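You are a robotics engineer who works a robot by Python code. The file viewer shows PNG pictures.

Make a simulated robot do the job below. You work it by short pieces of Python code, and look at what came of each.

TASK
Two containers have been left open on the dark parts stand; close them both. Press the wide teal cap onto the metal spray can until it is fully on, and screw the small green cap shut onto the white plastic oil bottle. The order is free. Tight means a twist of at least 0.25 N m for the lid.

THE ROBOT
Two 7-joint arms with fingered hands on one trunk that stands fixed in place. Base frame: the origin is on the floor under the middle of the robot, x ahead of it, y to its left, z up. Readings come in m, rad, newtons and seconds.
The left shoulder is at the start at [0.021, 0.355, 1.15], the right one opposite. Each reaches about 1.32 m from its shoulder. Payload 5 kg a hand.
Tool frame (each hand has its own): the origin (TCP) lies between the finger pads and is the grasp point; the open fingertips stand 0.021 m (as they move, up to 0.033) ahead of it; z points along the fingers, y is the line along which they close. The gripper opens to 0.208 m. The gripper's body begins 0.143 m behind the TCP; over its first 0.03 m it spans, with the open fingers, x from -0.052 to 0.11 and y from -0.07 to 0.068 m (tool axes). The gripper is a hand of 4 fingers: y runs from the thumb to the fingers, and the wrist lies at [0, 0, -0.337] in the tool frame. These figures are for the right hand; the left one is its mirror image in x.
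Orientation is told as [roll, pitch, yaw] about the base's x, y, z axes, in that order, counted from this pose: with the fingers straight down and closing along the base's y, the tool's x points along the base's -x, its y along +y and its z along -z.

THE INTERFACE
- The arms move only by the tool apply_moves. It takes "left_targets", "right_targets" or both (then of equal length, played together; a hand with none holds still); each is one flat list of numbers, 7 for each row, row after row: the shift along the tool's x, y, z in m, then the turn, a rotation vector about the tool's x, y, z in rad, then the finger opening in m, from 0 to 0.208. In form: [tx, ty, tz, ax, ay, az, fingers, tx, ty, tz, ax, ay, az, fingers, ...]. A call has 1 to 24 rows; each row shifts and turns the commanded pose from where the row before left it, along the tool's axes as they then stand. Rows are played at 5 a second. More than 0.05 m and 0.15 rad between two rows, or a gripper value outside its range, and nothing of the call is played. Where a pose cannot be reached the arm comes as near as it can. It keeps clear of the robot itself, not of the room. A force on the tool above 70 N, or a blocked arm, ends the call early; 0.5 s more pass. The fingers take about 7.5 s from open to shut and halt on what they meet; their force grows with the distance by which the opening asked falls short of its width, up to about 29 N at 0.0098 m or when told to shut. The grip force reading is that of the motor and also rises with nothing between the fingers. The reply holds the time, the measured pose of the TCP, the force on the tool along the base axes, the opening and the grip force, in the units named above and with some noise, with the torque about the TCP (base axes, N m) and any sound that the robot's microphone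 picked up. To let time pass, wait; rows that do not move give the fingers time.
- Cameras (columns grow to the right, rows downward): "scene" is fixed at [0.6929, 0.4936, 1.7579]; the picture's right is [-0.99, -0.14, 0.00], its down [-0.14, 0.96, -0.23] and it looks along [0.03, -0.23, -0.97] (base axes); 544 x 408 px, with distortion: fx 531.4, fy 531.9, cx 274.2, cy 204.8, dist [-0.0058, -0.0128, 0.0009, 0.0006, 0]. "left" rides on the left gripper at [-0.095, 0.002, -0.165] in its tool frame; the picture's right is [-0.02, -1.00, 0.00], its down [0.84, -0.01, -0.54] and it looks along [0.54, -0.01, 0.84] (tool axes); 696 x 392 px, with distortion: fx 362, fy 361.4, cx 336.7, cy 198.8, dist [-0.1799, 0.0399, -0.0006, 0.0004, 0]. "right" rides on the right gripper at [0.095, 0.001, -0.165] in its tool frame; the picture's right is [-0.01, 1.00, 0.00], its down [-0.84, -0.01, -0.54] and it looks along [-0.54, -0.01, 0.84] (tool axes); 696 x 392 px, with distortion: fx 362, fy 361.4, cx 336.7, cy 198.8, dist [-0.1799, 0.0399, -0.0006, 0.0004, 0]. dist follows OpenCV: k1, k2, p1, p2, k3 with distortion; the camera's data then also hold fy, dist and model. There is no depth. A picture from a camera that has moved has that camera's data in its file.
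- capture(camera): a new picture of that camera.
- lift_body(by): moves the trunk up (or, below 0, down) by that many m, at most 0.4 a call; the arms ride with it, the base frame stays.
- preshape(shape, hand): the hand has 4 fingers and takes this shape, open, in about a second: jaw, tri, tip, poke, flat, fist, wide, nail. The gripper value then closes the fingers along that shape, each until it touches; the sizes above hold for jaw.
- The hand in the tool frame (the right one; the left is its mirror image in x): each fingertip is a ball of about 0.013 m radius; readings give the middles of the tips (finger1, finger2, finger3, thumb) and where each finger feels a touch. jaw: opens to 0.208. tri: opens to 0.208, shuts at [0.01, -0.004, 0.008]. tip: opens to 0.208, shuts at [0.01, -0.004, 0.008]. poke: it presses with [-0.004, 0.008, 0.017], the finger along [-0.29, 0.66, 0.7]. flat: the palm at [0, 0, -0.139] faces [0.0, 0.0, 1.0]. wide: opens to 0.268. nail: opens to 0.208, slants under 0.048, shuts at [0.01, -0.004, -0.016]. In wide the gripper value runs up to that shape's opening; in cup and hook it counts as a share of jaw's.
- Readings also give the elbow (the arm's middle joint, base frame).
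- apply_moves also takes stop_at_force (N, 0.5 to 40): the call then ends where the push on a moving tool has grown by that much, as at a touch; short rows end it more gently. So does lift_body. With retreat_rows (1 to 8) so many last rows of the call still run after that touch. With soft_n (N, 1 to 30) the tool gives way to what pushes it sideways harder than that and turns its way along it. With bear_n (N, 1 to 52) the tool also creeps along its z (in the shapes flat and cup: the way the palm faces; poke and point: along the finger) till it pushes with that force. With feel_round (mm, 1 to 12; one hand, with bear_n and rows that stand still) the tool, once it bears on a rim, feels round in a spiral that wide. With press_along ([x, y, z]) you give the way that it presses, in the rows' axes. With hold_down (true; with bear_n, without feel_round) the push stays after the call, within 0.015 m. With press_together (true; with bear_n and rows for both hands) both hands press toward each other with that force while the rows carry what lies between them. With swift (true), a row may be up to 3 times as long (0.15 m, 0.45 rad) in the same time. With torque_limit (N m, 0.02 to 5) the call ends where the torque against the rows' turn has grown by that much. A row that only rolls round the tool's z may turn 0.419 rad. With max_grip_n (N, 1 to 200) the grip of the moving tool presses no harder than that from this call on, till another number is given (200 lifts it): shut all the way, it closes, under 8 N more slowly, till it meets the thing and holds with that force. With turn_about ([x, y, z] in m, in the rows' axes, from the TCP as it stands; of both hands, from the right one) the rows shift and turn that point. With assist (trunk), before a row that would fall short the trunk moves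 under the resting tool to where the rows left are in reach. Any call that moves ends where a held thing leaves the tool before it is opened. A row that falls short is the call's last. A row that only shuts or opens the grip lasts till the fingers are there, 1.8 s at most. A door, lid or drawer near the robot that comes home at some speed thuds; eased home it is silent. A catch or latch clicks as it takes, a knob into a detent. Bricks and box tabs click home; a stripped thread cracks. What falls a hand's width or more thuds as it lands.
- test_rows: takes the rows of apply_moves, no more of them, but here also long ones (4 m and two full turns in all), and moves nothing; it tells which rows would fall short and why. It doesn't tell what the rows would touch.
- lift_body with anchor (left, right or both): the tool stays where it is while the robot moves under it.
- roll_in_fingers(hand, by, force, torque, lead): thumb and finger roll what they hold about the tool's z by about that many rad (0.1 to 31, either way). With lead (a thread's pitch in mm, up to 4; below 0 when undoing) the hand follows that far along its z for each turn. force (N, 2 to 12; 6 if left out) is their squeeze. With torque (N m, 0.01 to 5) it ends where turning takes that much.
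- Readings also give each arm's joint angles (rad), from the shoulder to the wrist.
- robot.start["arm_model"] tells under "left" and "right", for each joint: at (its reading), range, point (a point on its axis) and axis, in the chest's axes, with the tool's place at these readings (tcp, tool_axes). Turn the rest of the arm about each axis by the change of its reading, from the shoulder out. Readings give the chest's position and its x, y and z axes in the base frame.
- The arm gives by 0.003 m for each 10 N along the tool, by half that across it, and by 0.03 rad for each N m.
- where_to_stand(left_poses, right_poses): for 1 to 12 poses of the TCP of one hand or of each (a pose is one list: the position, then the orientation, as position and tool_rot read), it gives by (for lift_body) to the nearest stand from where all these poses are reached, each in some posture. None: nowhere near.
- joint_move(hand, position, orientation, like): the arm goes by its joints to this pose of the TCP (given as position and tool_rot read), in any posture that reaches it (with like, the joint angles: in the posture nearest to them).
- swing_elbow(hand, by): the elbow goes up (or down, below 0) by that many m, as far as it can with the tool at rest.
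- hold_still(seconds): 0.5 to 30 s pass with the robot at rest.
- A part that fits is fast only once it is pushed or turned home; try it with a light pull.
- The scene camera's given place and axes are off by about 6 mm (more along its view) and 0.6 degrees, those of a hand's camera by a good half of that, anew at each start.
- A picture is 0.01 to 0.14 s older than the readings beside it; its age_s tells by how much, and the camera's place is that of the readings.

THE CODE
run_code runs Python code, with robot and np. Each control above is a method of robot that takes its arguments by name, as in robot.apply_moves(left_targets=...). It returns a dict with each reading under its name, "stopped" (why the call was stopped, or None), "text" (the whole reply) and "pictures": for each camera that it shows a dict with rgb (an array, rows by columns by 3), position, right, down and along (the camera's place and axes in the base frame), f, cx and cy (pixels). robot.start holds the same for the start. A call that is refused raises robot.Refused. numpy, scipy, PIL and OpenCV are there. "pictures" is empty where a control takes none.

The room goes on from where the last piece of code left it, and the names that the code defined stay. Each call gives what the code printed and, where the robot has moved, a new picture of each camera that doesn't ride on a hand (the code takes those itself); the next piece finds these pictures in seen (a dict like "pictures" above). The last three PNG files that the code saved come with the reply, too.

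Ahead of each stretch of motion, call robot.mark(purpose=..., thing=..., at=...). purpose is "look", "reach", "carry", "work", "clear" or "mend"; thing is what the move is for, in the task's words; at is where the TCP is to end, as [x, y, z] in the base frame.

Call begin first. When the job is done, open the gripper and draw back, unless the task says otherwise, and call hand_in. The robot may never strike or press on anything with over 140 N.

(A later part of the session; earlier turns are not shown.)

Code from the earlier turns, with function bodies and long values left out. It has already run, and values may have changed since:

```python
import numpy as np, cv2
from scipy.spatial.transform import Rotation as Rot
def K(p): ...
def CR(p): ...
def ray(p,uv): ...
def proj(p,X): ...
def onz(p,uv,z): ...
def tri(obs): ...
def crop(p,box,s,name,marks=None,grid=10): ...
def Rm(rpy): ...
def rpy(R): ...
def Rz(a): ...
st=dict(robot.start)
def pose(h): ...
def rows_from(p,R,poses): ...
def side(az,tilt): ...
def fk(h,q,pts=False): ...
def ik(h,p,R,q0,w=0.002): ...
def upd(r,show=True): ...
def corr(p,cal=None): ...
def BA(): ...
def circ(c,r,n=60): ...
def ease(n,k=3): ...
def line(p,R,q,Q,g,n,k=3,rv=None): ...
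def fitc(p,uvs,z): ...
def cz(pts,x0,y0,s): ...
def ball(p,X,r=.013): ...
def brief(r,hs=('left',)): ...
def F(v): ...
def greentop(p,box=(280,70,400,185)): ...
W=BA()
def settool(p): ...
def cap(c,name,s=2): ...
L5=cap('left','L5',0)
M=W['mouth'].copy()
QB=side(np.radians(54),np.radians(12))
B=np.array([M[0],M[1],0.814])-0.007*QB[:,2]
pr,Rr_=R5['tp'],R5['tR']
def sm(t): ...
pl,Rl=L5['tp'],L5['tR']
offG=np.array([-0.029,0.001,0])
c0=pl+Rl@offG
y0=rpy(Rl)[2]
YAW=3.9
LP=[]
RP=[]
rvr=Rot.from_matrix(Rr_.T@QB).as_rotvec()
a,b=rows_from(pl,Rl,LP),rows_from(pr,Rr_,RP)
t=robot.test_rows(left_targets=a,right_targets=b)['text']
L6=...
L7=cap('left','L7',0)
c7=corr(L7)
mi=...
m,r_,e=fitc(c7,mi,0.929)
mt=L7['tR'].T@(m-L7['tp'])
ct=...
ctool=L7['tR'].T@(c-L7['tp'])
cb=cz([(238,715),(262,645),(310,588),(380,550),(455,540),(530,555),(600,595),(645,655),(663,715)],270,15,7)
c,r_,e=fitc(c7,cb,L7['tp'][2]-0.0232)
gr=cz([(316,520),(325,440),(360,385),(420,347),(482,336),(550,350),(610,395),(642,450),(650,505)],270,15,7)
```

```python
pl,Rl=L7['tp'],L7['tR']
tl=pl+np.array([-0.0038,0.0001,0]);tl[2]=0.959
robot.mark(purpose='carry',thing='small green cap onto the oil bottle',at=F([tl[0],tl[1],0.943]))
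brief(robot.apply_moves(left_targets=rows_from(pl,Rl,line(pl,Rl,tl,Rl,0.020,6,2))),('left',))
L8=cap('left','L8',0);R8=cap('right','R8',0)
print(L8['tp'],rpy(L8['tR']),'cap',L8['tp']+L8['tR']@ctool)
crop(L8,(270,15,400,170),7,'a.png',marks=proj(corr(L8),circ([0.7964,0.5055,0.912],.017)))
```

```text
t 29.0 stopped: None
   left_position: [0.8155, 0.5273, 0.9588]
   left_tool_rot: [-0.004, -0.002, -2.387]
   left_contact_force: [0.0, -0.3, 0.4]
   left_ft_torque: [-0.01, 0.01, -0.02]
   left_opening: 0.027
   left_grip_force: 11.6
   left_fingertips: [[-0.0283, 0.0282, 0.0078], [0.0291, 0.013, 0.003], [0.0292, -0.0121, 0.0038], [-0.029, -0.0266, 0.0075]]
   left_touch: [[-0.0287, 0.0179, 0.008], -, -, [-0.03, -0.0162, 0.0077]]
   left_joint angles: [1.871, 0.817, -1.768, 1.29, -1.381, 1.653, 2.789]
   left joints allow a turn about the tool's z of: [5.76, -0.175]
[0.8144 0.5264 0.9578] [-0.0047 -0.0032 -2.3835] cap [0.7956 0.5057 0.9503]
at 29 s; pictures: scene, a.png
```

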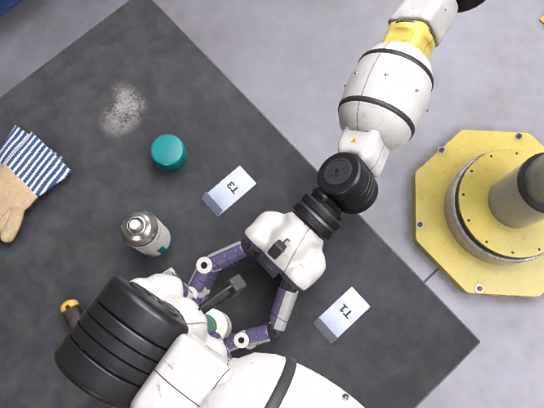

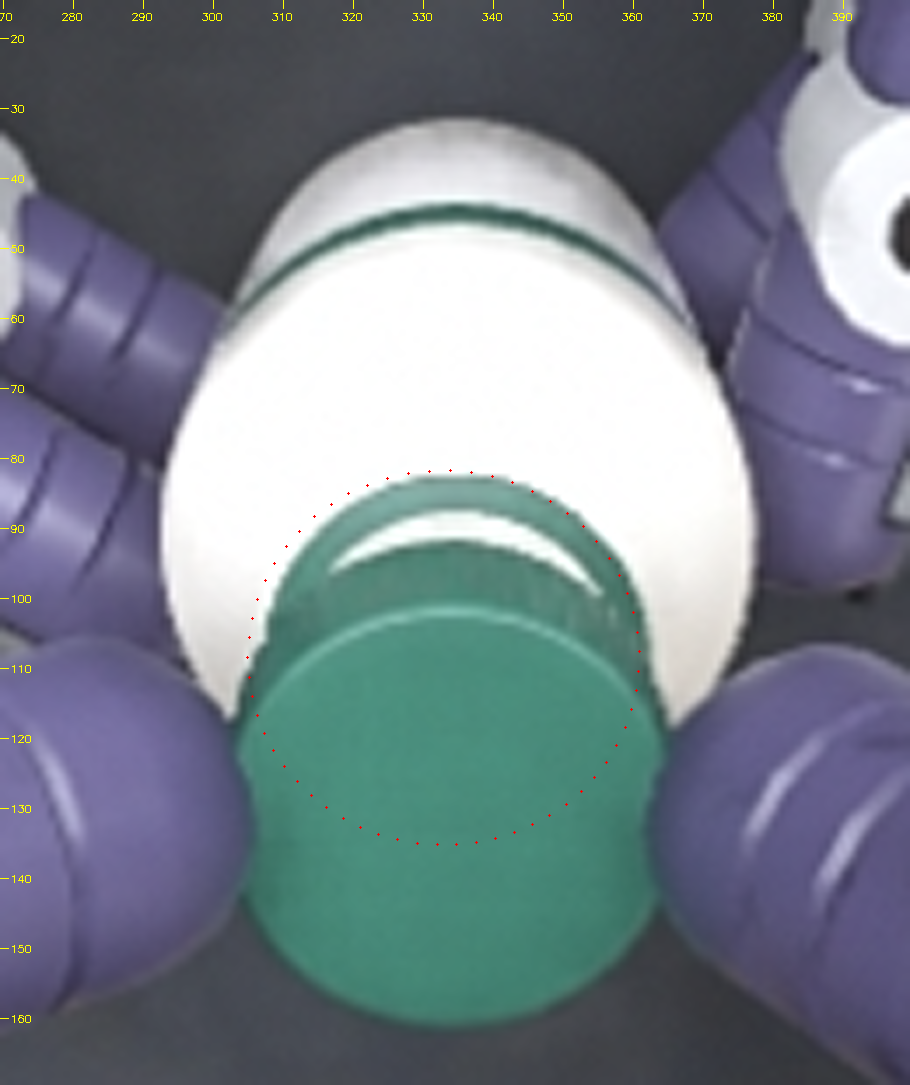

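```python
def ringedge(p,xs,y0,y1):
    # white->green transition along columns
    im=p['rgb'].astype(float);out=[]
    for x in xs:
        col=im[y0:y1,x,0];i=np.argmax(col<185)
        out.append((x,y0+i-1+(col[i-1]-185)/(col[i-1]-col[i])))
    return out
e8=ringedge(L8,range(309,361),72,115);e7=ringedge(L7,range(317,361),55,95)
for p,e in ((L7,e7),(L8,e8)):
    for z in (0.908,0.912):
        c,r_,s=fitc(corr(p),e,z);print(c,r_,s,p['tR'].T@(c-p['tp']))
print(ctool)
```

```text
[0.7972 0.5065 0.908 ] 0.017204883433784637 8.324227976905844e-05 [-0.029  -0.0005  0.0919]
[0.7965 0.5058 0.912 ] 0.016939108433743494 8.195638225055343e-05 [-0.03   -0.0005  0.0879]
[0.7968 0.5075 0.908 ] 0.01729525460624188 7.499943853203305e-05 [-0.0257  0.0018  0.0499]
[0.7958 0.5066 0.912 ] 0.01697636071043068 7.361658157628689e-05 [-0.027   0.0018  0.0459]
[-0.0279  0.0021  0.0076]
at 29 s; pictures: none, as the robot has not moved
```

```python
rows=[0.0002,-0.0003,0.002,0,0,0,0.02]+[0,0,0.0015,0,0,0,0.02]*13
brief(robot.apply_moves(left_targets=rows,stop_at_force=2.5),('left','right'))
L9=cap('left','L9',0);R9=cap('right','R9',0)
print(L9['tp'],rpy(L9['tR']),'cap',L9['tp']+L9['tR']@ctool)
crop(L9,(270,15,400,170),7,'a.png');crop(R9,(250,0,420,100),6,'b.png')
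```

```text
t 31.0 stopped: stopped in row 8 (left hand): the force on the tool changed by as much as was asked; the commanded pose now lies on the row's line, as far along as the tool got
   left_position: [0.8157, 0.527, 0.949]
   left_tool_rot: [-0.004, -0.002, -2.387]
   left_contact_force: [0.2, 0.7, 0.2]
   left_ft_torque: [0.02, -0.02, -0.02]
   left_opening: 0.0265
   left_grip_force: 12.0
   left_fingertips: [[-0.0283, 0.0282, 0.0078], [0.0291, 0.013, 0.003], [0.0292, -0.0121, 0.0038], [-0.029, -0.0266, 0.0075]]
   left_touch: [[-0.0287, 0.0177, 0.0072], -, -, [-0.0299, -0.0161, 0.0087]]
   left_joint angles: [1.861, 0.822, -1.768, 1.297, -1.386, 1.642, 2.791]
   right_position: [0.7925, 0.5023, 0.8144]
   right_tool_rot: [-0.005, 1.357, -2.202]
   right_contact_force: [0.2, -1.8, 0.7]
   right_ft_torque: [-0.06, -0.01, -0.01]
   right_opening: 0.0547
   right_grip_force: 20.8
   right_fingertips: [[0.0292, 0.0379, 0.008], [-0.0279, 0.0397, 0.0074], [-0.0298, -0.0381, 0.0071], [0.0286, -0.0384, 0.0075]]
   right_touch: [[0.029, 0.0293, 0.0059], [-0.0292, 0.03, 0.0103], [-0.0292, -0.0285, 0.0089], [0.0291, -0.0294, 0.0038]]
   right_joint angles: [1.019, -0.218, -1.393, 1.129, -0.016, -0.415, 2.578]
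   left joints allow a turn about the tool's z of: [5.76, -0.175]
   stopped in row 8 (left hand): the force on the tool changed by as much as was asked; the commanded pose now lies on the row's line, as far along as the tool got
[0.8143 0.526  0.9497] [-0.0026 -0.0033 -2.3829] cap [0.7955 0.5052 0.9422]
at 31 s; pictures: scene, a.png, b.png
```

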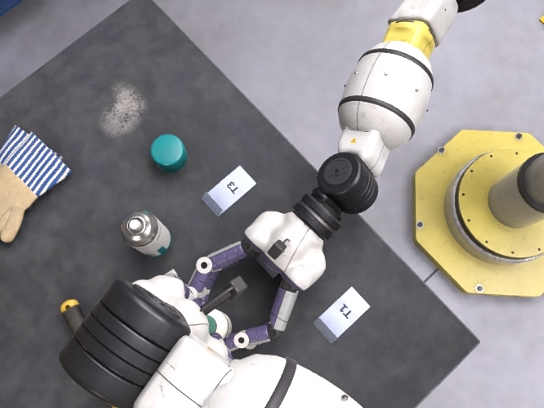

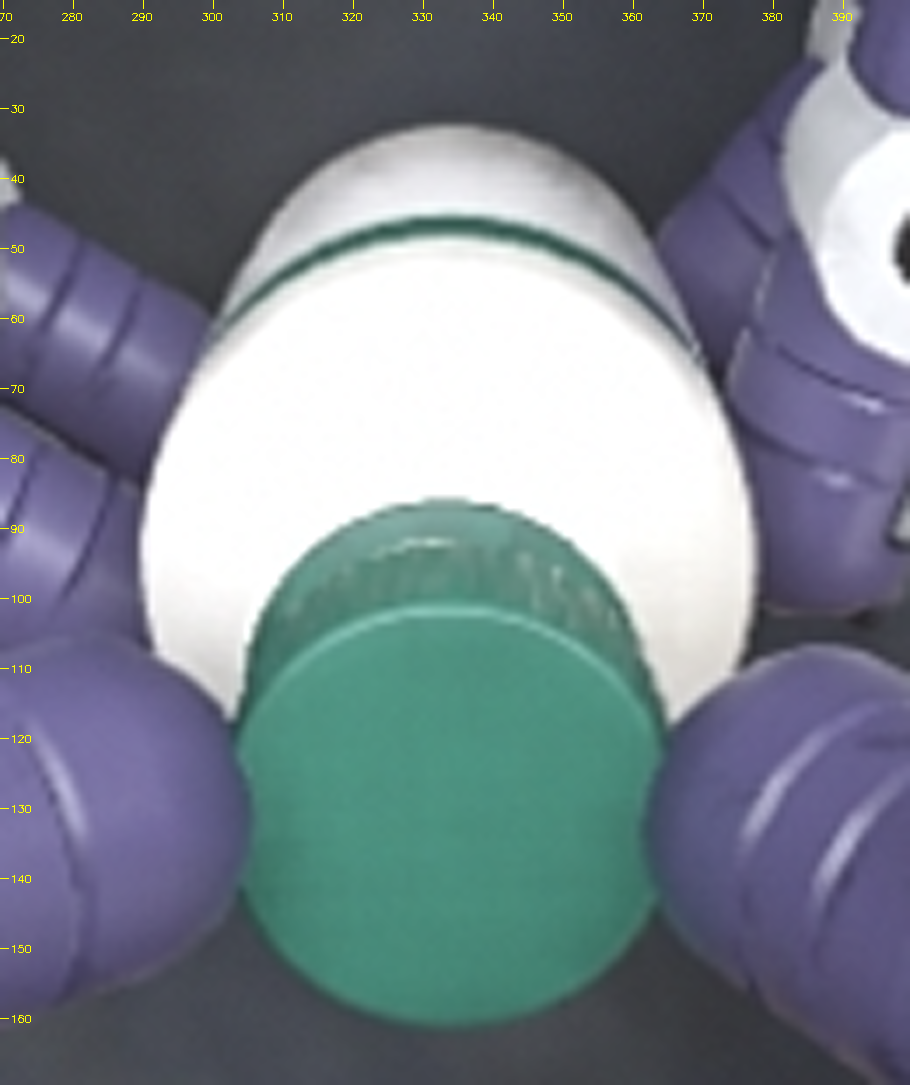

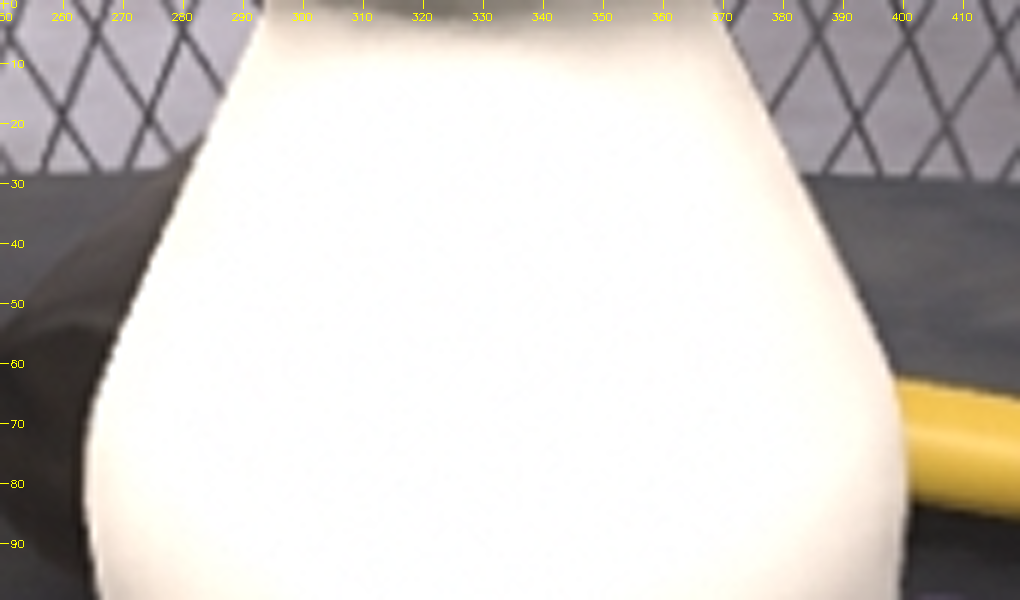

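```python
robot.mark(purpose='work',thing='small green cap: seat it and screw it shut',at=F([tl[0],tl[1],0.943]))
brief(robot.apply_moves(left_targets=[0,0,0,0,0,0,0.02]*7,bear_n=4),('left','right'))
L10=cap('left','L10',0)
print(L10['tp'],rpy(L10['tR']),'cap',L10['tp']+L10['tR']@ctool)
crop(L10,(270,15,400,170),7,'a.png')
```

```text
t 32.9 stopped: None
   left_position: [0.8149, 0.5257, 0.9403]
   left_tool_rot: [-0.002, -0.004, -2.387]
   left_contact_force: [0.1, 2.0, 4.6]
   left_mean force: [0.6, 0.56, 1.29]
   left_ft_torque: [-0.12, 0.13, -0.01]
   left_opening: 0.0265
   left_grip_force: 11.9
   left_fingertips: [[-0.0283, 0.0282, 0.0078], [0.0291, 0.013, 0.003], [0.0292, -0.0121, 0.0038], [-0.029, -0.0266, 0.0075]]
   left_touch: [[-0.0285, 0.0184, 0.0079], -, -, [-0.0301, -0.0161, 0.0079]]
   left_joint angles: [1.85, 0.824, -1.768, 1.3, -1.388, 1.63, 2.793]
   right_position: [0.7924, 0.5021, 0.8145]
   right_tool_rot: [-0.004, 1.362, -2.201]
   right_contact_force: [0.3, -0.8, 0.3]
   right_mean force: [-0.7, -0.71, 0.09]
   right_ft_torque: [0.06, 0.0, 0.01]
   right_opening: 0.0546
   right_grip_force: 20.0
   right_fingertips: [[0.0292, 0.0379, 0.008], [-0.0279, 0.0397, 0.0074], [-0.0298, -0.0381, 0.0071], [0.0286, -0.0384, 0.0075]]
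   right_touch: [[0.0288, 0.0287, 0.0056], [-0.0286, 0.0302, 0.011], [-0.029, -0.028, 0.0087], [0.029, -0.0292, 0.0041]]
   right_joint angles: [1.016, -0.218, -1.389, 1.129, -0.023, -0.414, 2.58]
   left joints allow a turn about the tool's z of: [5.76, -0.175]
[0.814  0.5248 0.9413] [-0.0021 -0.0065 -2.3829] cap [0.7951 0.504  0.9339]
at 33 s; pictures: scene, a.png
```

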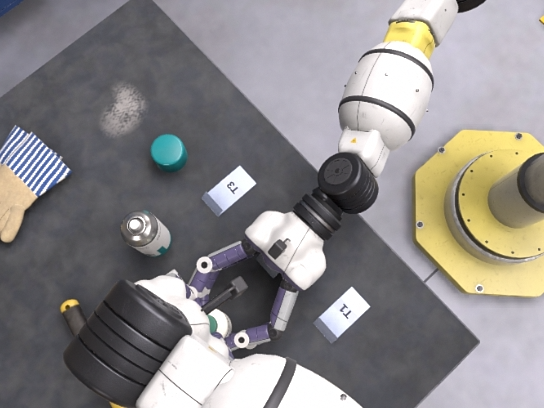

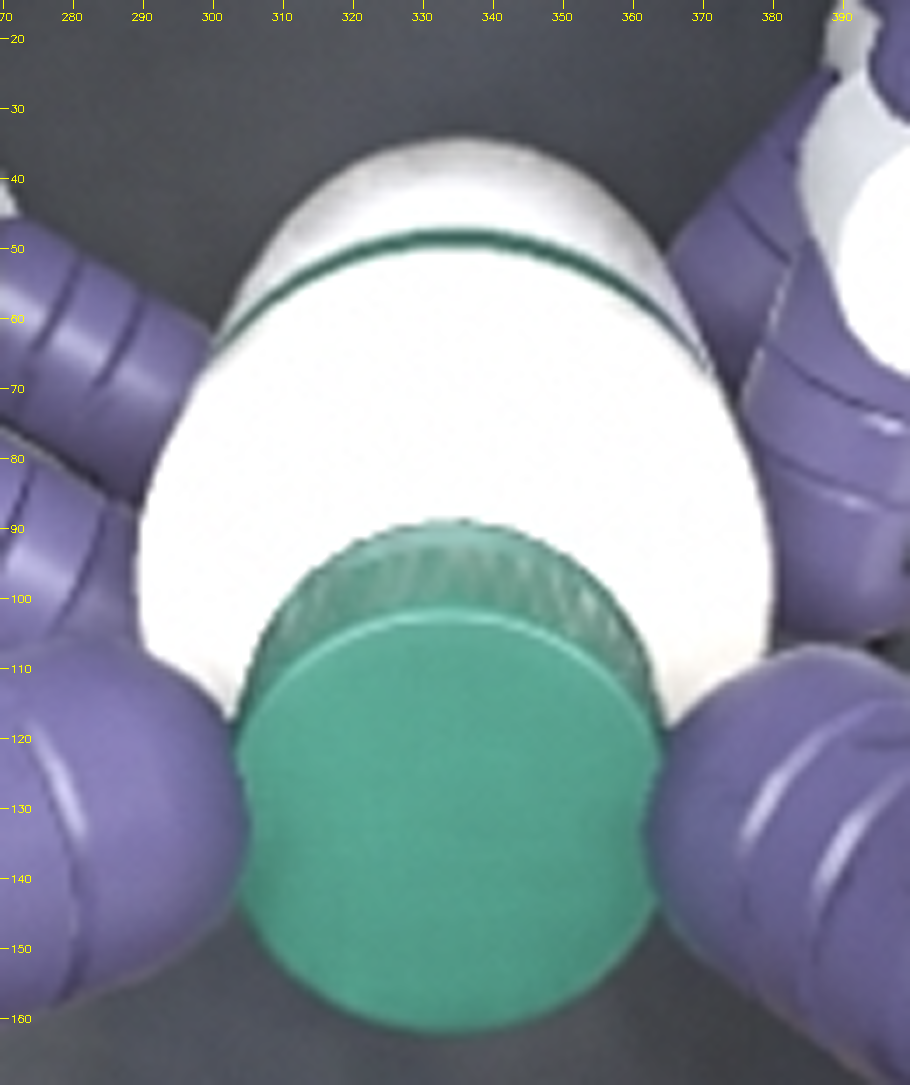

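```python
TA=[-0.0293,0.0011,0.008]
def axis_torque():
    out=[]
    pl,Rl=pose('left');c=pl+Rl@np.array(TA)
    for h in('left','right'):
        p=np.array(st[h+'_position']);out.append(np.array(st[h+'_ft_torque'])[2]+np.cross(p-c,st[h+'_contact_force'])[2])
    return np.round(out,3)
def turn(steps,g=0.02,**kw):
    rows=[]
    for s in steps: rows+=[0,0,0,0,0,s,g]
    return robot.apply_moves(left_targets=rows,turn_about=TA,**kw)
try: r=turn([0.1]+[0.2]*15+[0.1],bear_n=4,torque_limit=0.25)
except robot.Refused as ex:
    print(ex);r=turn([0.145]*22,bear_n=4,torque_limit=0.25)
brief(r,('left','right'));print(axis_torque())
L11=cap('left','L11');R11=cap('right','R11')
print(L11['tp'],rpy(L11['tR']),'cap',L11['tp']+L11['tR']@ctool)
```

```text
row 2 steps farther than a row can; nothing moved
t 37.8 stopped: None
   left_position: [0.7742, 0.4863, 0.9389]
   left_tool_rot: [0.001, 0.0, 0.71]
   left_contact_force: [-0.4, 0.1, 2.9]
   left_ft_torque: [0.17, -0.04, 0.08]
   left_opening: 0.0287
   left_grip_force: 12.2
   left_fingertips: [[-0.0288, 0.0268, 0.0076], [0.0291, 0.013, 0.003], [0.0292, -0.0121, 0.0038], [-0.0305, -0.0261, 0.0075]]
   left_touch: [[-0.0289, 0.0181, 0.0089], -, -, [-0.0304, -0.0161, 0.0069]]
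   left_joint angles: [1.742, 0.876, -1.576, 1.48, -1.475, 1.703, -0.251]
   right_position: [0.7927, 0.502, 0.8144]
   right_tool_rot: [-0.014, 1.36, -2.213]
   right_contact_force: [0.0, -1.0, 0.3]
   right_ft_torque: [0.06, 0.07, -0.04]
   right_opening: 0.0546
   right_grip_force: 19.9
   right_fingertips: [[0.0292, 0.0379, 0.008], [-0.0279, 0.0397, 0.0074], [-0.0298, -0.0381, 0.0071], [0.0299, -0.0384, 0.0074]]
   right_touch: [[0.0292, 0.0292, 0.0062], [-0.0299, 0.0308, 0.0113], [-0.0293, -0.0285, 0.0092], [0.0291, -0.0286, 0.0034]]
   right_joint angles: [1.018, -0.218, -1.389, 1.131, -0.017, -0.417, 2.578]
   left joints allow a turn about the tool's z of: [2.618, -3.142]
[ 0.07  -0.037]
[0.7723 0.4849 0.938 ] [ 0.0004 -0.0004  0.7084] cap [0.7922 0.5047 0.9304]
at 38 s; pictures: scene, L11.png, R11.png
```

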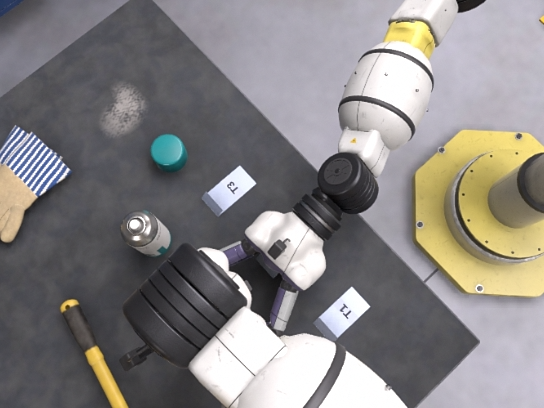

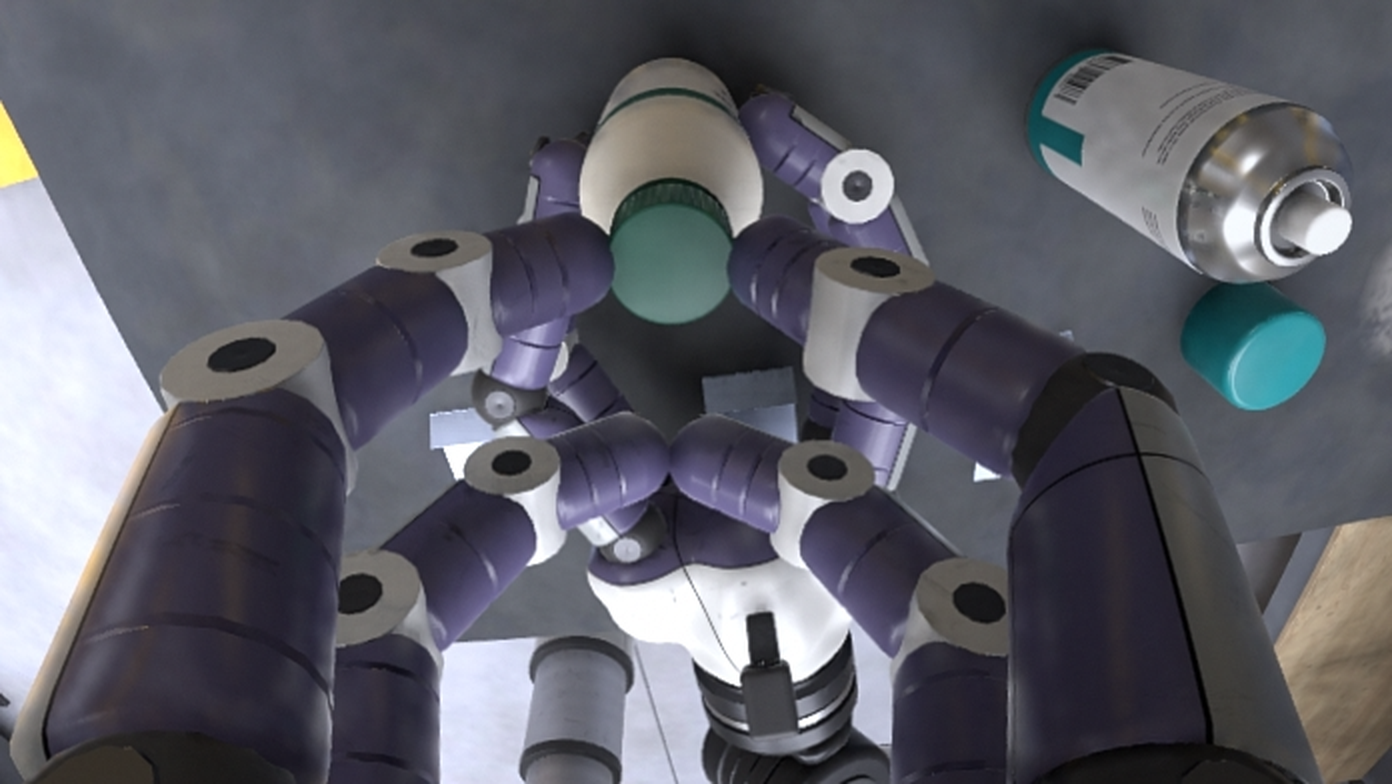

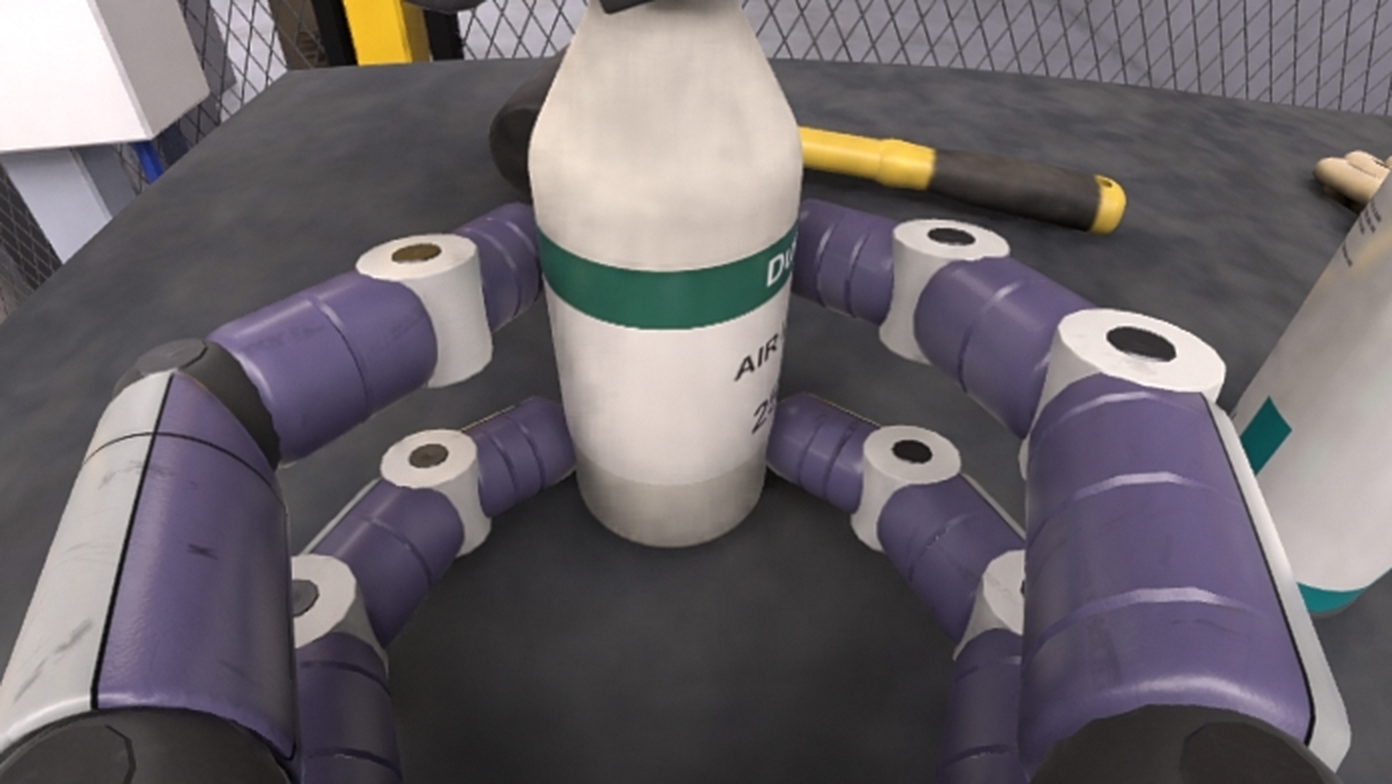

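```python
r=turn([0.108]*24,g=0.016,bear_n=4,torque_limit=0.28,max_grip_n=20)
brief(r,('left','right'));print(axis_torque())
L12=cap('left','L12');R12=cap('right','R12')
print(L12['tp'],rpy(L12['tR']),'cap',L12['tp']+L12['tR']@ctool)
```

```text
t 41.7 stopped: stopped in row 16 (left hand): the torque grew by the amount asked; the commanded pose is now the measured one
   left_position: [0.7781, 0.5288, 0.9374]
   left_tool_rot: [-0.007, -0.001, -0.906]
   left_contact_force: [-0.6, 0.1, 0.6]
   left_ft_torque: [0.0, -0.06, 0.32]
   left_opening: 0.025
   left_grip_force: 19.8
   left_fingertips: [[-0.0288, 0.0268, 0.0076], [0.029, 0.0102, 0.0025], [0.0291, -0.0099, 0.0031], [-0.0313, -0.0249, 0.0082]]
   left_touch: [[-0.0297, 0.0171, 0.0081], -, -, [-0.03, -0.0162, 0.0079]]
   left_joint angles: [1.691, 0.908, -1.501, 1.433, -1.511, 1.744, -1.943]
   right_position: [0.7925, 0.5016, 0.814]
   right_tool_rot: [-0.007, 1.359, -2.225]
   right_contact_force: [0.6, 0.1, -0.7]
   right_ft_torque: [0.0, -0.02, -0.3]
   right_opening: 0.0547
   right_grip_force: 20.2
   right_fingertips: [[0.0286, 0.038, 0.0066], [-0.0279, 0.0397, 0.0074], [-0.0298, -0.0381, 0.0071], [0.0299, -0.0384, 0.0074]]
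   right_touch: [[0.0288, 0.0287, 0.0062], [-0.0283, 0.0307, 0.0104], [-0.0295, -0.0285, 0.0096], [0.0291, -0.0289, 0.0041]]
   right_joint angles: [1.004, -0.225, -1.377, 1.134, -0.04, -0.442, 2.58]
   left joints allow a turn about the tool's z of: [1.047, -4.887]
   stopped in row 16 (left hand): the torque grew by the amount asked; the commanded pose is now the measured one
[ 0.332 -0.298]
[0.7747 0.5285 0.9374] [-0.0086 -0.0009 -0.9057] cap [0.7935 0.5078 0.9299]
at 42 s; pictures: scene, L12.png, R12.png
```

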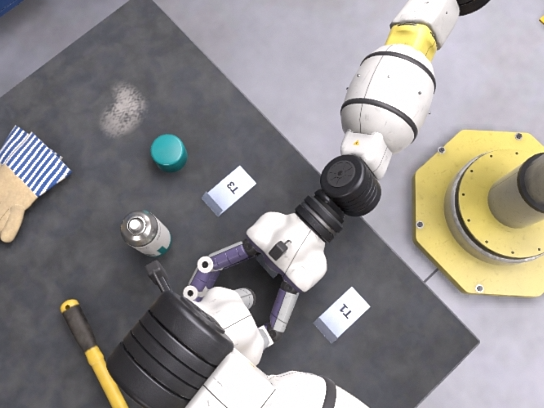

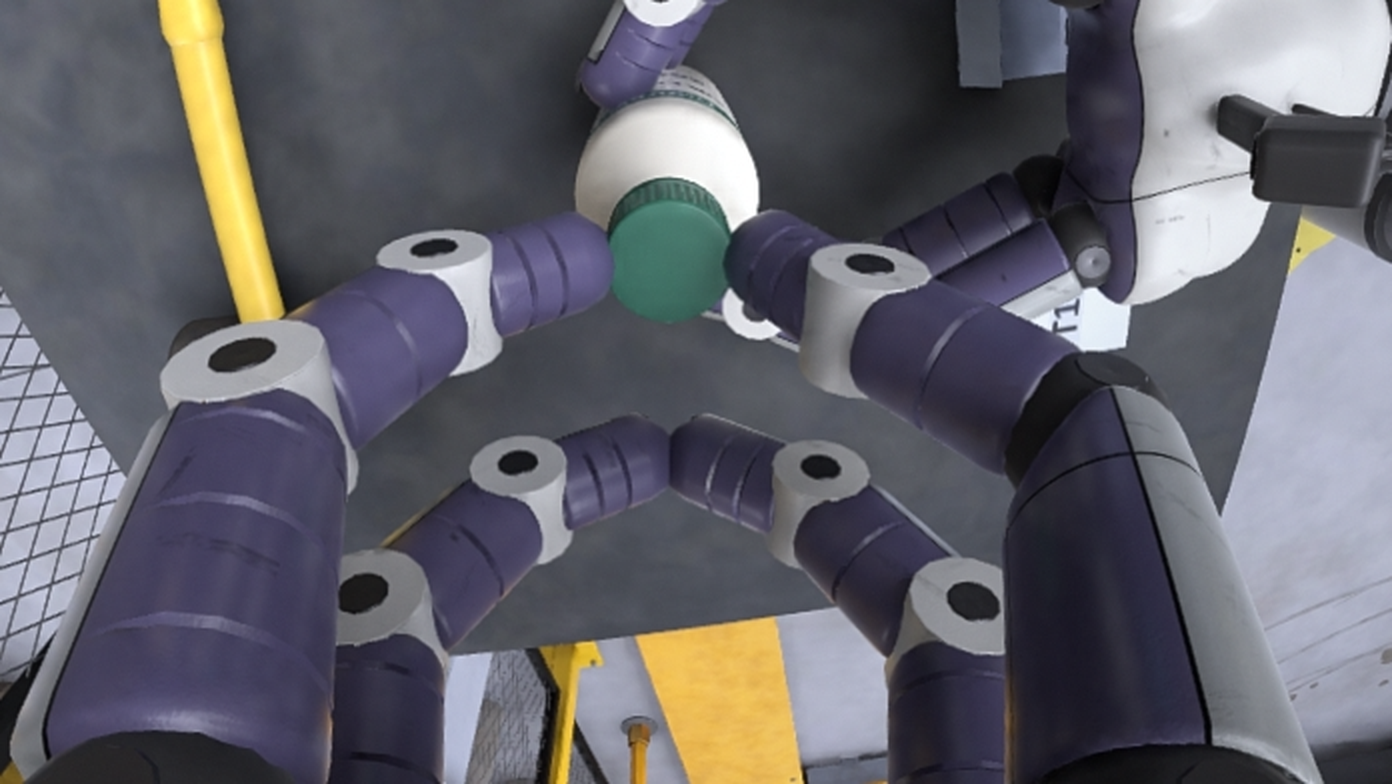

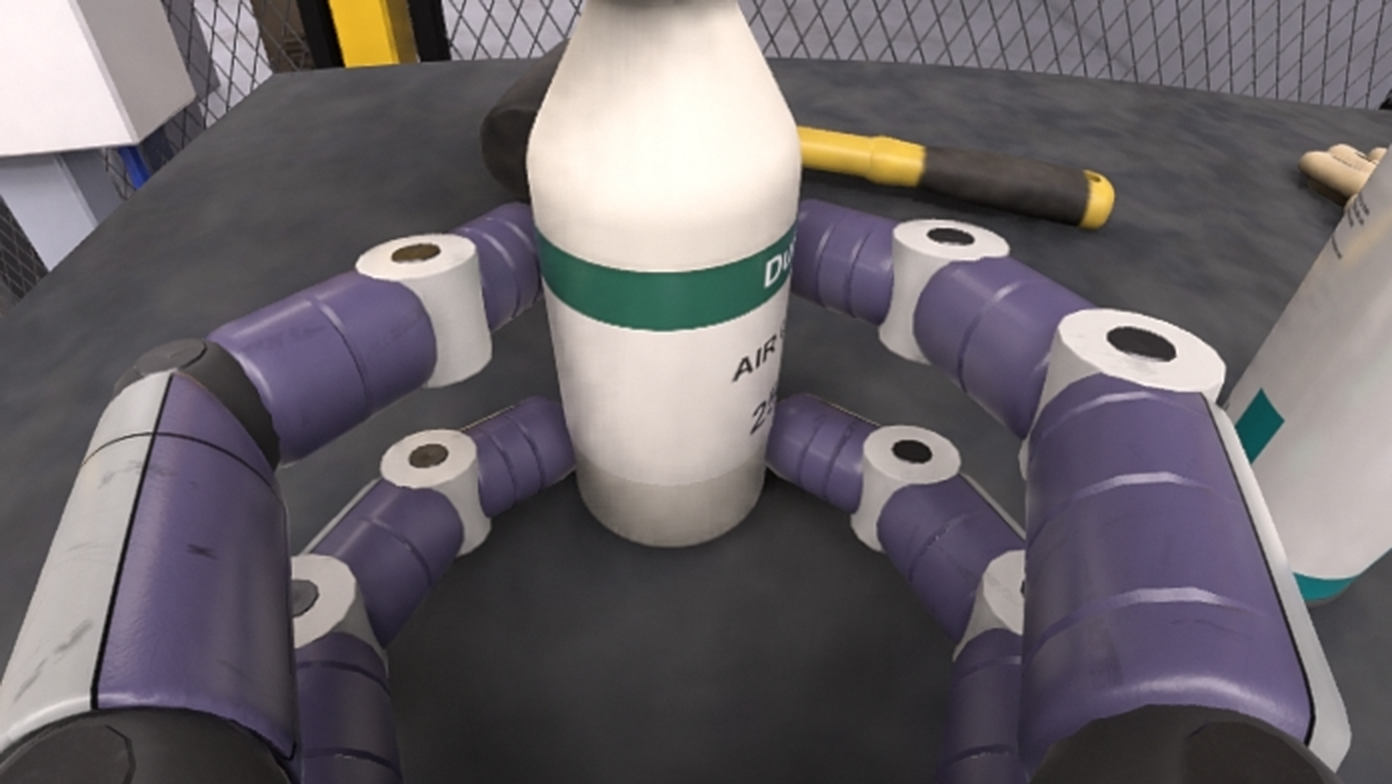

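```python
r=turn([0.02]*6,g=0.016,bear_n=3,torque_limit=0.1)
brief(r,('left','right'));print(axis_torque())
L13=cap('left','L13',0);R13=cap('right','R13',0)
print(L13['tp'],rpy(L13['tR']),'cap',L13['tp']+L13['tR']@ctool)
crop(L13,(270,15,400,170),7,'a.png');crop(L11,(500,10,690,215),5,'b.png');crop(L7,(50,20,200,140),7,'c.png')
```

```text
t 43.0 stopped: stopped in row 4 (left hand): the torque grew by the amount asked; the commanded pose is now the measured one
   left_position: [0.7776, 0.5302, 0.9367]
   left_tool_rot: [-0.006, -0.007, -0.946]
   left_contact_force: [-1.0, 0.7, 1.7]
   left_ft_torque: [-0.04, -0.05, 0.3]
   left_opening: 0.0249
   left_grip_force: 20.0
   left_fingertips: [[-0.0288, 0.0268, 0.0076], [0.029, 0.0102, 0.0025], [0.0291, -0.0099, 0.0031], [-0.0292, -0.0264, 0.0076]]
   left_touch: [[-0.0304, 0.0185, 0.0079], -, -, [-0.0301, -0.0162, 0.0075]]
   left_joint angles: [1.689, 0.911, -1.497, 1.431, -1.513, 1.74, -1.986]
   right_position: [0.7928, 0.5016, 0.814]
   right_tool_rot: [-0.009, 1.355, -2.238]
   right_contact_force: [0.7, 0.0, 1.0]
   right_ft_torque: [-0.02, 0.02, -0.31]
   right_opening: 0.0547
   right_grip_force: 19.7
   right_fingertips: [[0.0286, 0.038, 0.0066], [-0.0279, 0.0397, 0.0074], [-0.0298, -0.0381, 0.0071], [0.0299, -0.0384, 0.0074]]
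   right_touch: [[0.0289, 0.0293, 0.0065], [-0.0288, 0.0297, 0.0107], [-0.0291, -0.0286, 0.0089], [0.0289, -0.0295, 0.004]]
   right_joint angles: [0.998, -0.23, -1.372, 1.136, -0.049, -0.459, 2.581]
   left joints allow a turn about the tool's z of: [0.873, -4.887]
   stopped in row 4 (left hand): the torque grew by the amount asked; the commanded pose is now the measured one
[ 0.311 -0.306]
[0.7776 0.5298 0.9368] [-0.0057 -0.0086 -0.9468] cap [0.7957 0.5083 0.9295]
at 43 s; pictures: scene, a.png, b.png, c.png
```

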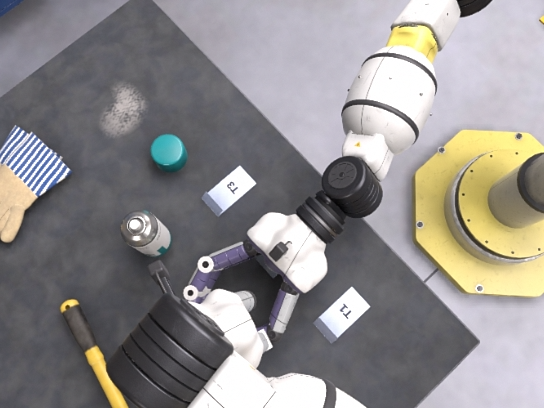

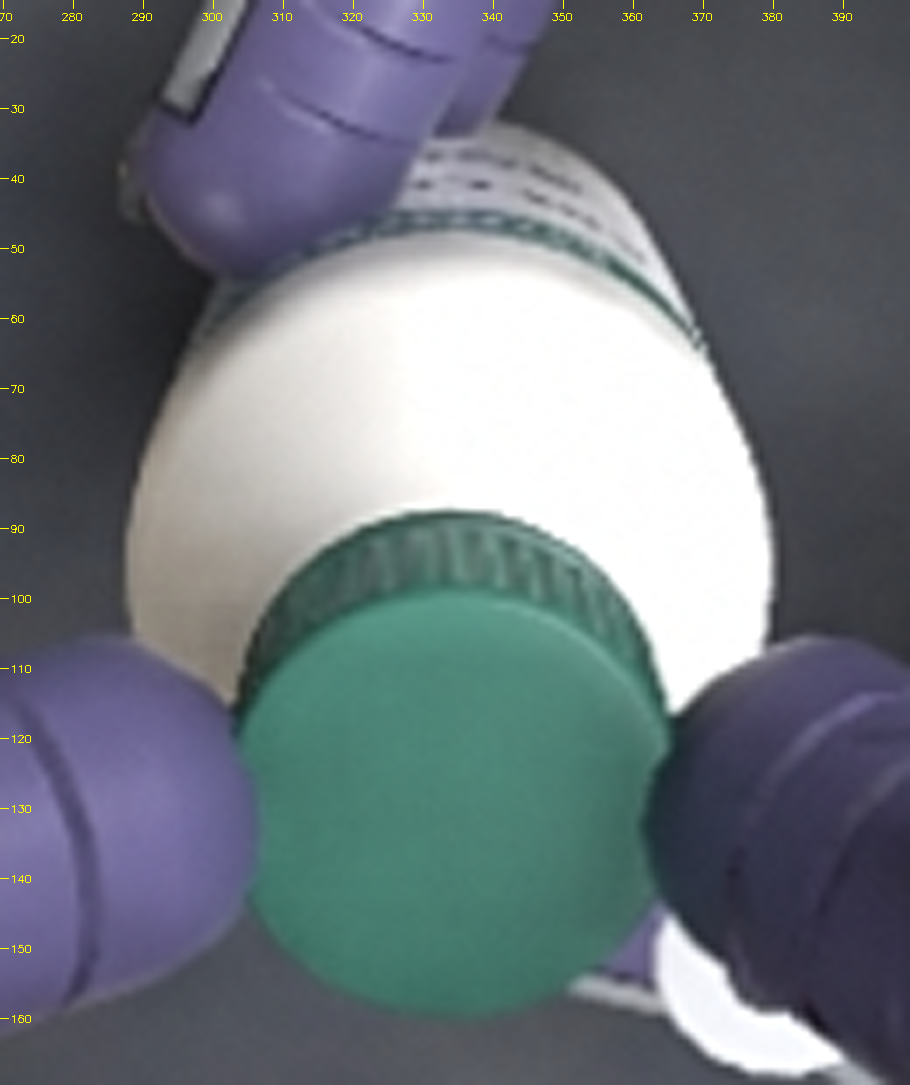

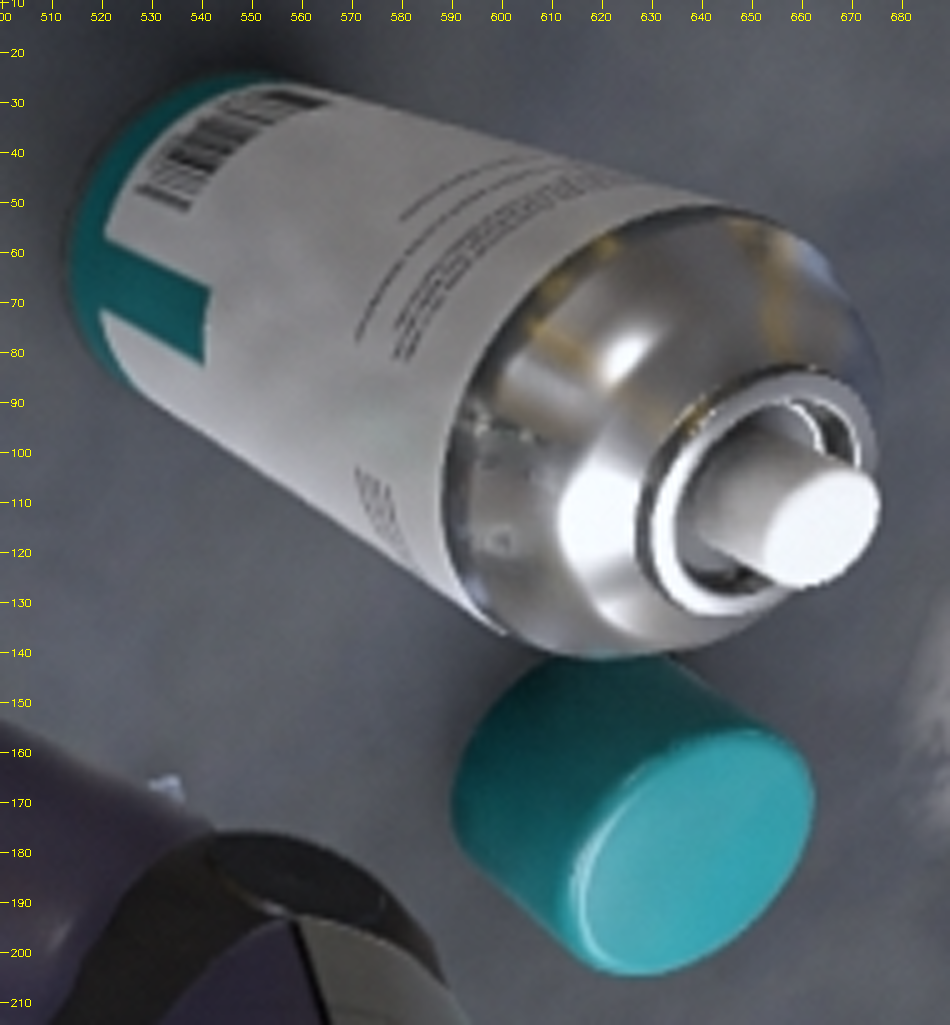

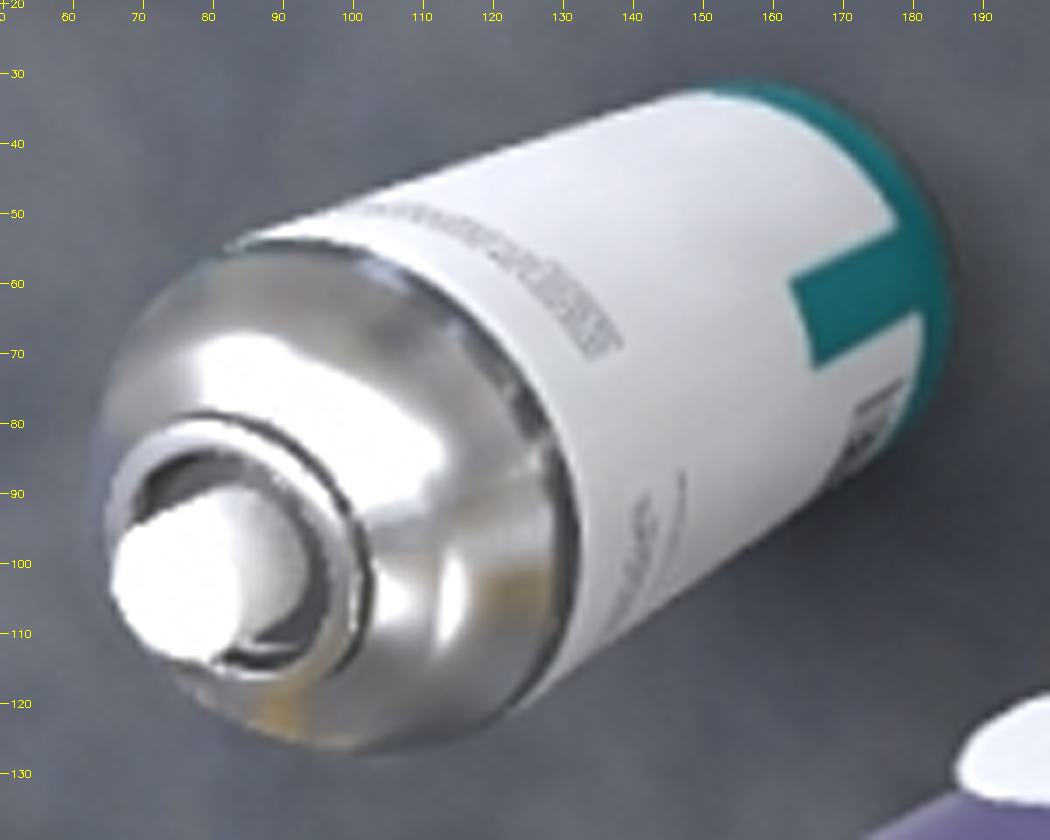

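```python
robot.mark(purpose='clear',thing='small green cap and oil bottle',at=F(L13['tp']))
brief(robot.apply_moves(left_targets=[0,0,0,0,0,0,0.054],right_targets=[0,0,0,0,0,0,0.084]),('left','right'))
L14=cap('left','L14');R14=cap('right','R14',0)
pl,Rl=L14['tp'],L14['tR'];pr,Rr_=R14['tp'],R14['tR']
T=W['teal'].copy();QT=Rm([0,0,-0.94])
rt=np.array([0.625,0.265,0.94]);QR=side(np.radians(48),np.radians(10))
rvl=Rot.from_matrix(Rl.T@QT).as_rotvec();rvr=Rot.from_matrix(Rr_.T@QR).as_rotvec()
LP=[];RP=[]
for i in range(1,25):
    u=sm((i-4)/15);z=pl[2]+(0.99-pl[2])*sm(i/5)+(0.86-0.99)*sm((i-15)/9)
    LP.append((np.r_[pl[:2]+(T[:2]-pl[:2])*u,z],Rl@Rot.from_rotvec(rvl*u).as_matrix(),0.07))
    w=sm(i/14);v=sm((i-2)/16)
    RP.append((np.r_[pr[:2]+(rt[:2]-pr[:2])*w,pr[2]+(rt[2]-pr[2])*(0.4*w+0.6*v)],Rr_@Rot.from_rotvec(rvr*sm((i-5)/13)).as_matrix(),0.10))
def hand_pts(p,Q,g,sgn):
    pts=[[sx*.029,sy*(g/2+dy),z] for sx in(-1,1) for sy in(-1,1) for dy,z in((.013,.008),(.04,-.014),(.057,-.068))]
    pts+=[[sx*.04,sy*.06,-.15] for sx in(-1,1) for sy in(-1,1)]+[[sgn*.095,0,-.16],[sgn*.095,0,-.19]]
    return p+np.array(pts)@Q.T
for i,(l,r) in enumerate(zip(LP,RP)):
    A,Bp=hand_pts(*l,-1),hand_pts(*r,1)
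    def dc(Pn,c,top): 
        d=np.maximum(np.linalg.norm(Pn[:,:2]-c[:2],axis=1)-.03,0);return round(float(np.min(np.hypot(d,np.maximum(Pn[:,2]-top,0)))),3)
    print(i,round(float(np.min(np.linalg.norm(A[:,None]-Bp[None],axis=2))),3),dc(A,W['nozzle'],.922),dc(Bp,W['nozzle'],.922),dc(Bp,M,.93),Bp[0].round(3))
a,b=rows_from(pl,Rl,LP),rows_from(pr,Rr_,RP)
print(robot.test_rows(left_targets=a,right_targets=b)['text'])
C=W['nozzle']
ps=[LP[10],LP[-1],(np.r_[T[:2],.795],QT,.07),(np.r_[T[:2],.93],QT,.07),(np.r_[T[0]-.005,T[1]+.05,.985],QT,.07),(np.r_[C[:2],.99],QT,.07),(np.r_[C[:2],.90],QT,.07)]
print(robot.test_rows(left_targets=rows_from(pl,Rl,ps),right_targets=rows_from(pr,Rr_,[RP[10]]+[RP[-1]]*6))['text'])
```

```text
t 44.5 stopped: None
   left_position: [0.7777, 0.5302, 0.9365]
   left_tool_rot: [-0.008, -0.005, -0.955]
   left_contact_force: [0.0, -0.4, 0.2]
   left_mean force: [0.09, 0.23, 0.27]
   left_ft_torque: [-0.03, -0.01, 0.0]
   left_opening: 0.0542
   left_grip_force: 0.0
   left_fingertips: [[-0.0296, 0.0402, 0.0079], [0.0291, 0.0389, 0.0081], [0.029, -0.0387, 0.008], [-0.0302, -0.0402, 0.008]]
   left_joint angles: [1.689, 0.909, -1.497, 1.431, -1.513, 1.74, -1.997]
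   right_position: [0.7929, 0.5014, 0.814]
   right_tool_rot: [-0.008, 1.357, -2.23]
   right_contact_force: [0.4, -0.3, -0.1]
   right_mean force: [-0.01, -0.24, -0.09]
   right_ft_torque: [-0.01, -0.02, -0.01]
   right_opening: 0.085
   right_grip_force: 0.1
   right_fingertips: [[0.029, 0.0545, 0.0096], [-0.0298, 0.0548, 0.0079], [-0.0305, -0.0543, 0.0081], [0.0294, -0.0545, 0.0074]]
   right_joint angles: [1.002, -0.227, -1.375, 1.134, -0.042, -0.447, 2.58]
   left joints allow a turn about the tool's z of: [0.873, -4.887]
   right joints allow a turn about the tool's z of: [0.873, -1.571]
0 0.08 0.172 0.072 0.032 [0.741 0.536 0.785]
1 0.094 0.174 0.077 0.034 [0.734 0.527 0.787]
2 0.114 0.177 0.08 0.038 [0.724 0.512 0.791]
3 0.125 0.18 0.086 0.05 [0.71  0.493 0.798]
4 0.128 0.177 0.098 0.069 [0.695 0.471 0.806]
5 0.129 0.165 0.115 0.093 [0.678 0.447 0.816]
6 0.133 0.146 0.138 0.12 [0.66  0.422 0.827]
7 0.129 0.122 0.162 0.148 [0.642 0.398 0.839]
8 0.127 0.096 0.184 0.175 [0.626 0.374 0.851]
9 0.129 0.073 0.206 0.2 [0.61  0.353 0.862]
10 0.136 0.06 0.226 0.222 [0.597 0.334 0.873]
11 0.139 0.06 0.243 0.24 [0.587 0.32  0.883]
12 0.143 0.06 0.255 0.251 [0.581 0.311 0.892]
13 0.149 0.06 0.26 0.255 [0.579 0.308 0.898]
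14 0.156 0.067 0.261 0.255 [0.579 0.309 0.903]
15 0.162 0.077 0.262 0.256 [0.58  0.309 0.907]
16 0.169 0.085 0.262 0.256 [0.58  0.309 0.909]
17 0.172 0.089 0.263 0.256 [0.58  0.309 0.91 ]
18 0.17 0.086 0.263 0.256 [0.58  0.309 0.91 ]
19 0.167 0.082 0.263 0.256 [0.58  0.309 0.91 ]
20 0.167 0.081 0.263 0.256 [0.58  0.309 0.91 ]
21 0.169 0.081 0.263 0.256 [0.58  0.309 0.91 ]
22 0.171 0.08 0.263 0.256 [0.58  0.309 0.91 ]
23 0.172 0.079 0.263 0.256 [0.58  0.309 0.91 ]
every row is in reach
left fingertips at the last pose, as now bent (base frame): [[0.991, 0.193, 0.85], [0.956, 0.24, 0.85], [0.893, 0.194, 0.85], [0.927, 0.145, 0.85]]
right fingertips at the last pose, as now bent (base frame): [[0.675, 0.239, 0.966], [0.668, 0.231, 0.909], [0.587, 0.304, 0.909], [0.593, 0.312, 0.967]]
every row is in reach
left fingertips at the last pose, as now bent (base frame): [[0.989, 0.363, 0.89], [0.954, 0.409, 0.89], [0.891, 0.363, 0.89], [0.925, 0.315, 0.89]]
right fingertips at the last pose, as now bent (base frame): [[0.676, 0.239, 0.966], [0.668, 0.231, 0.909], [0.587, 0.304, 0.909], [0.593, 0.312, 0.968]]
at 45 s; pictures: scene, L14.png
```

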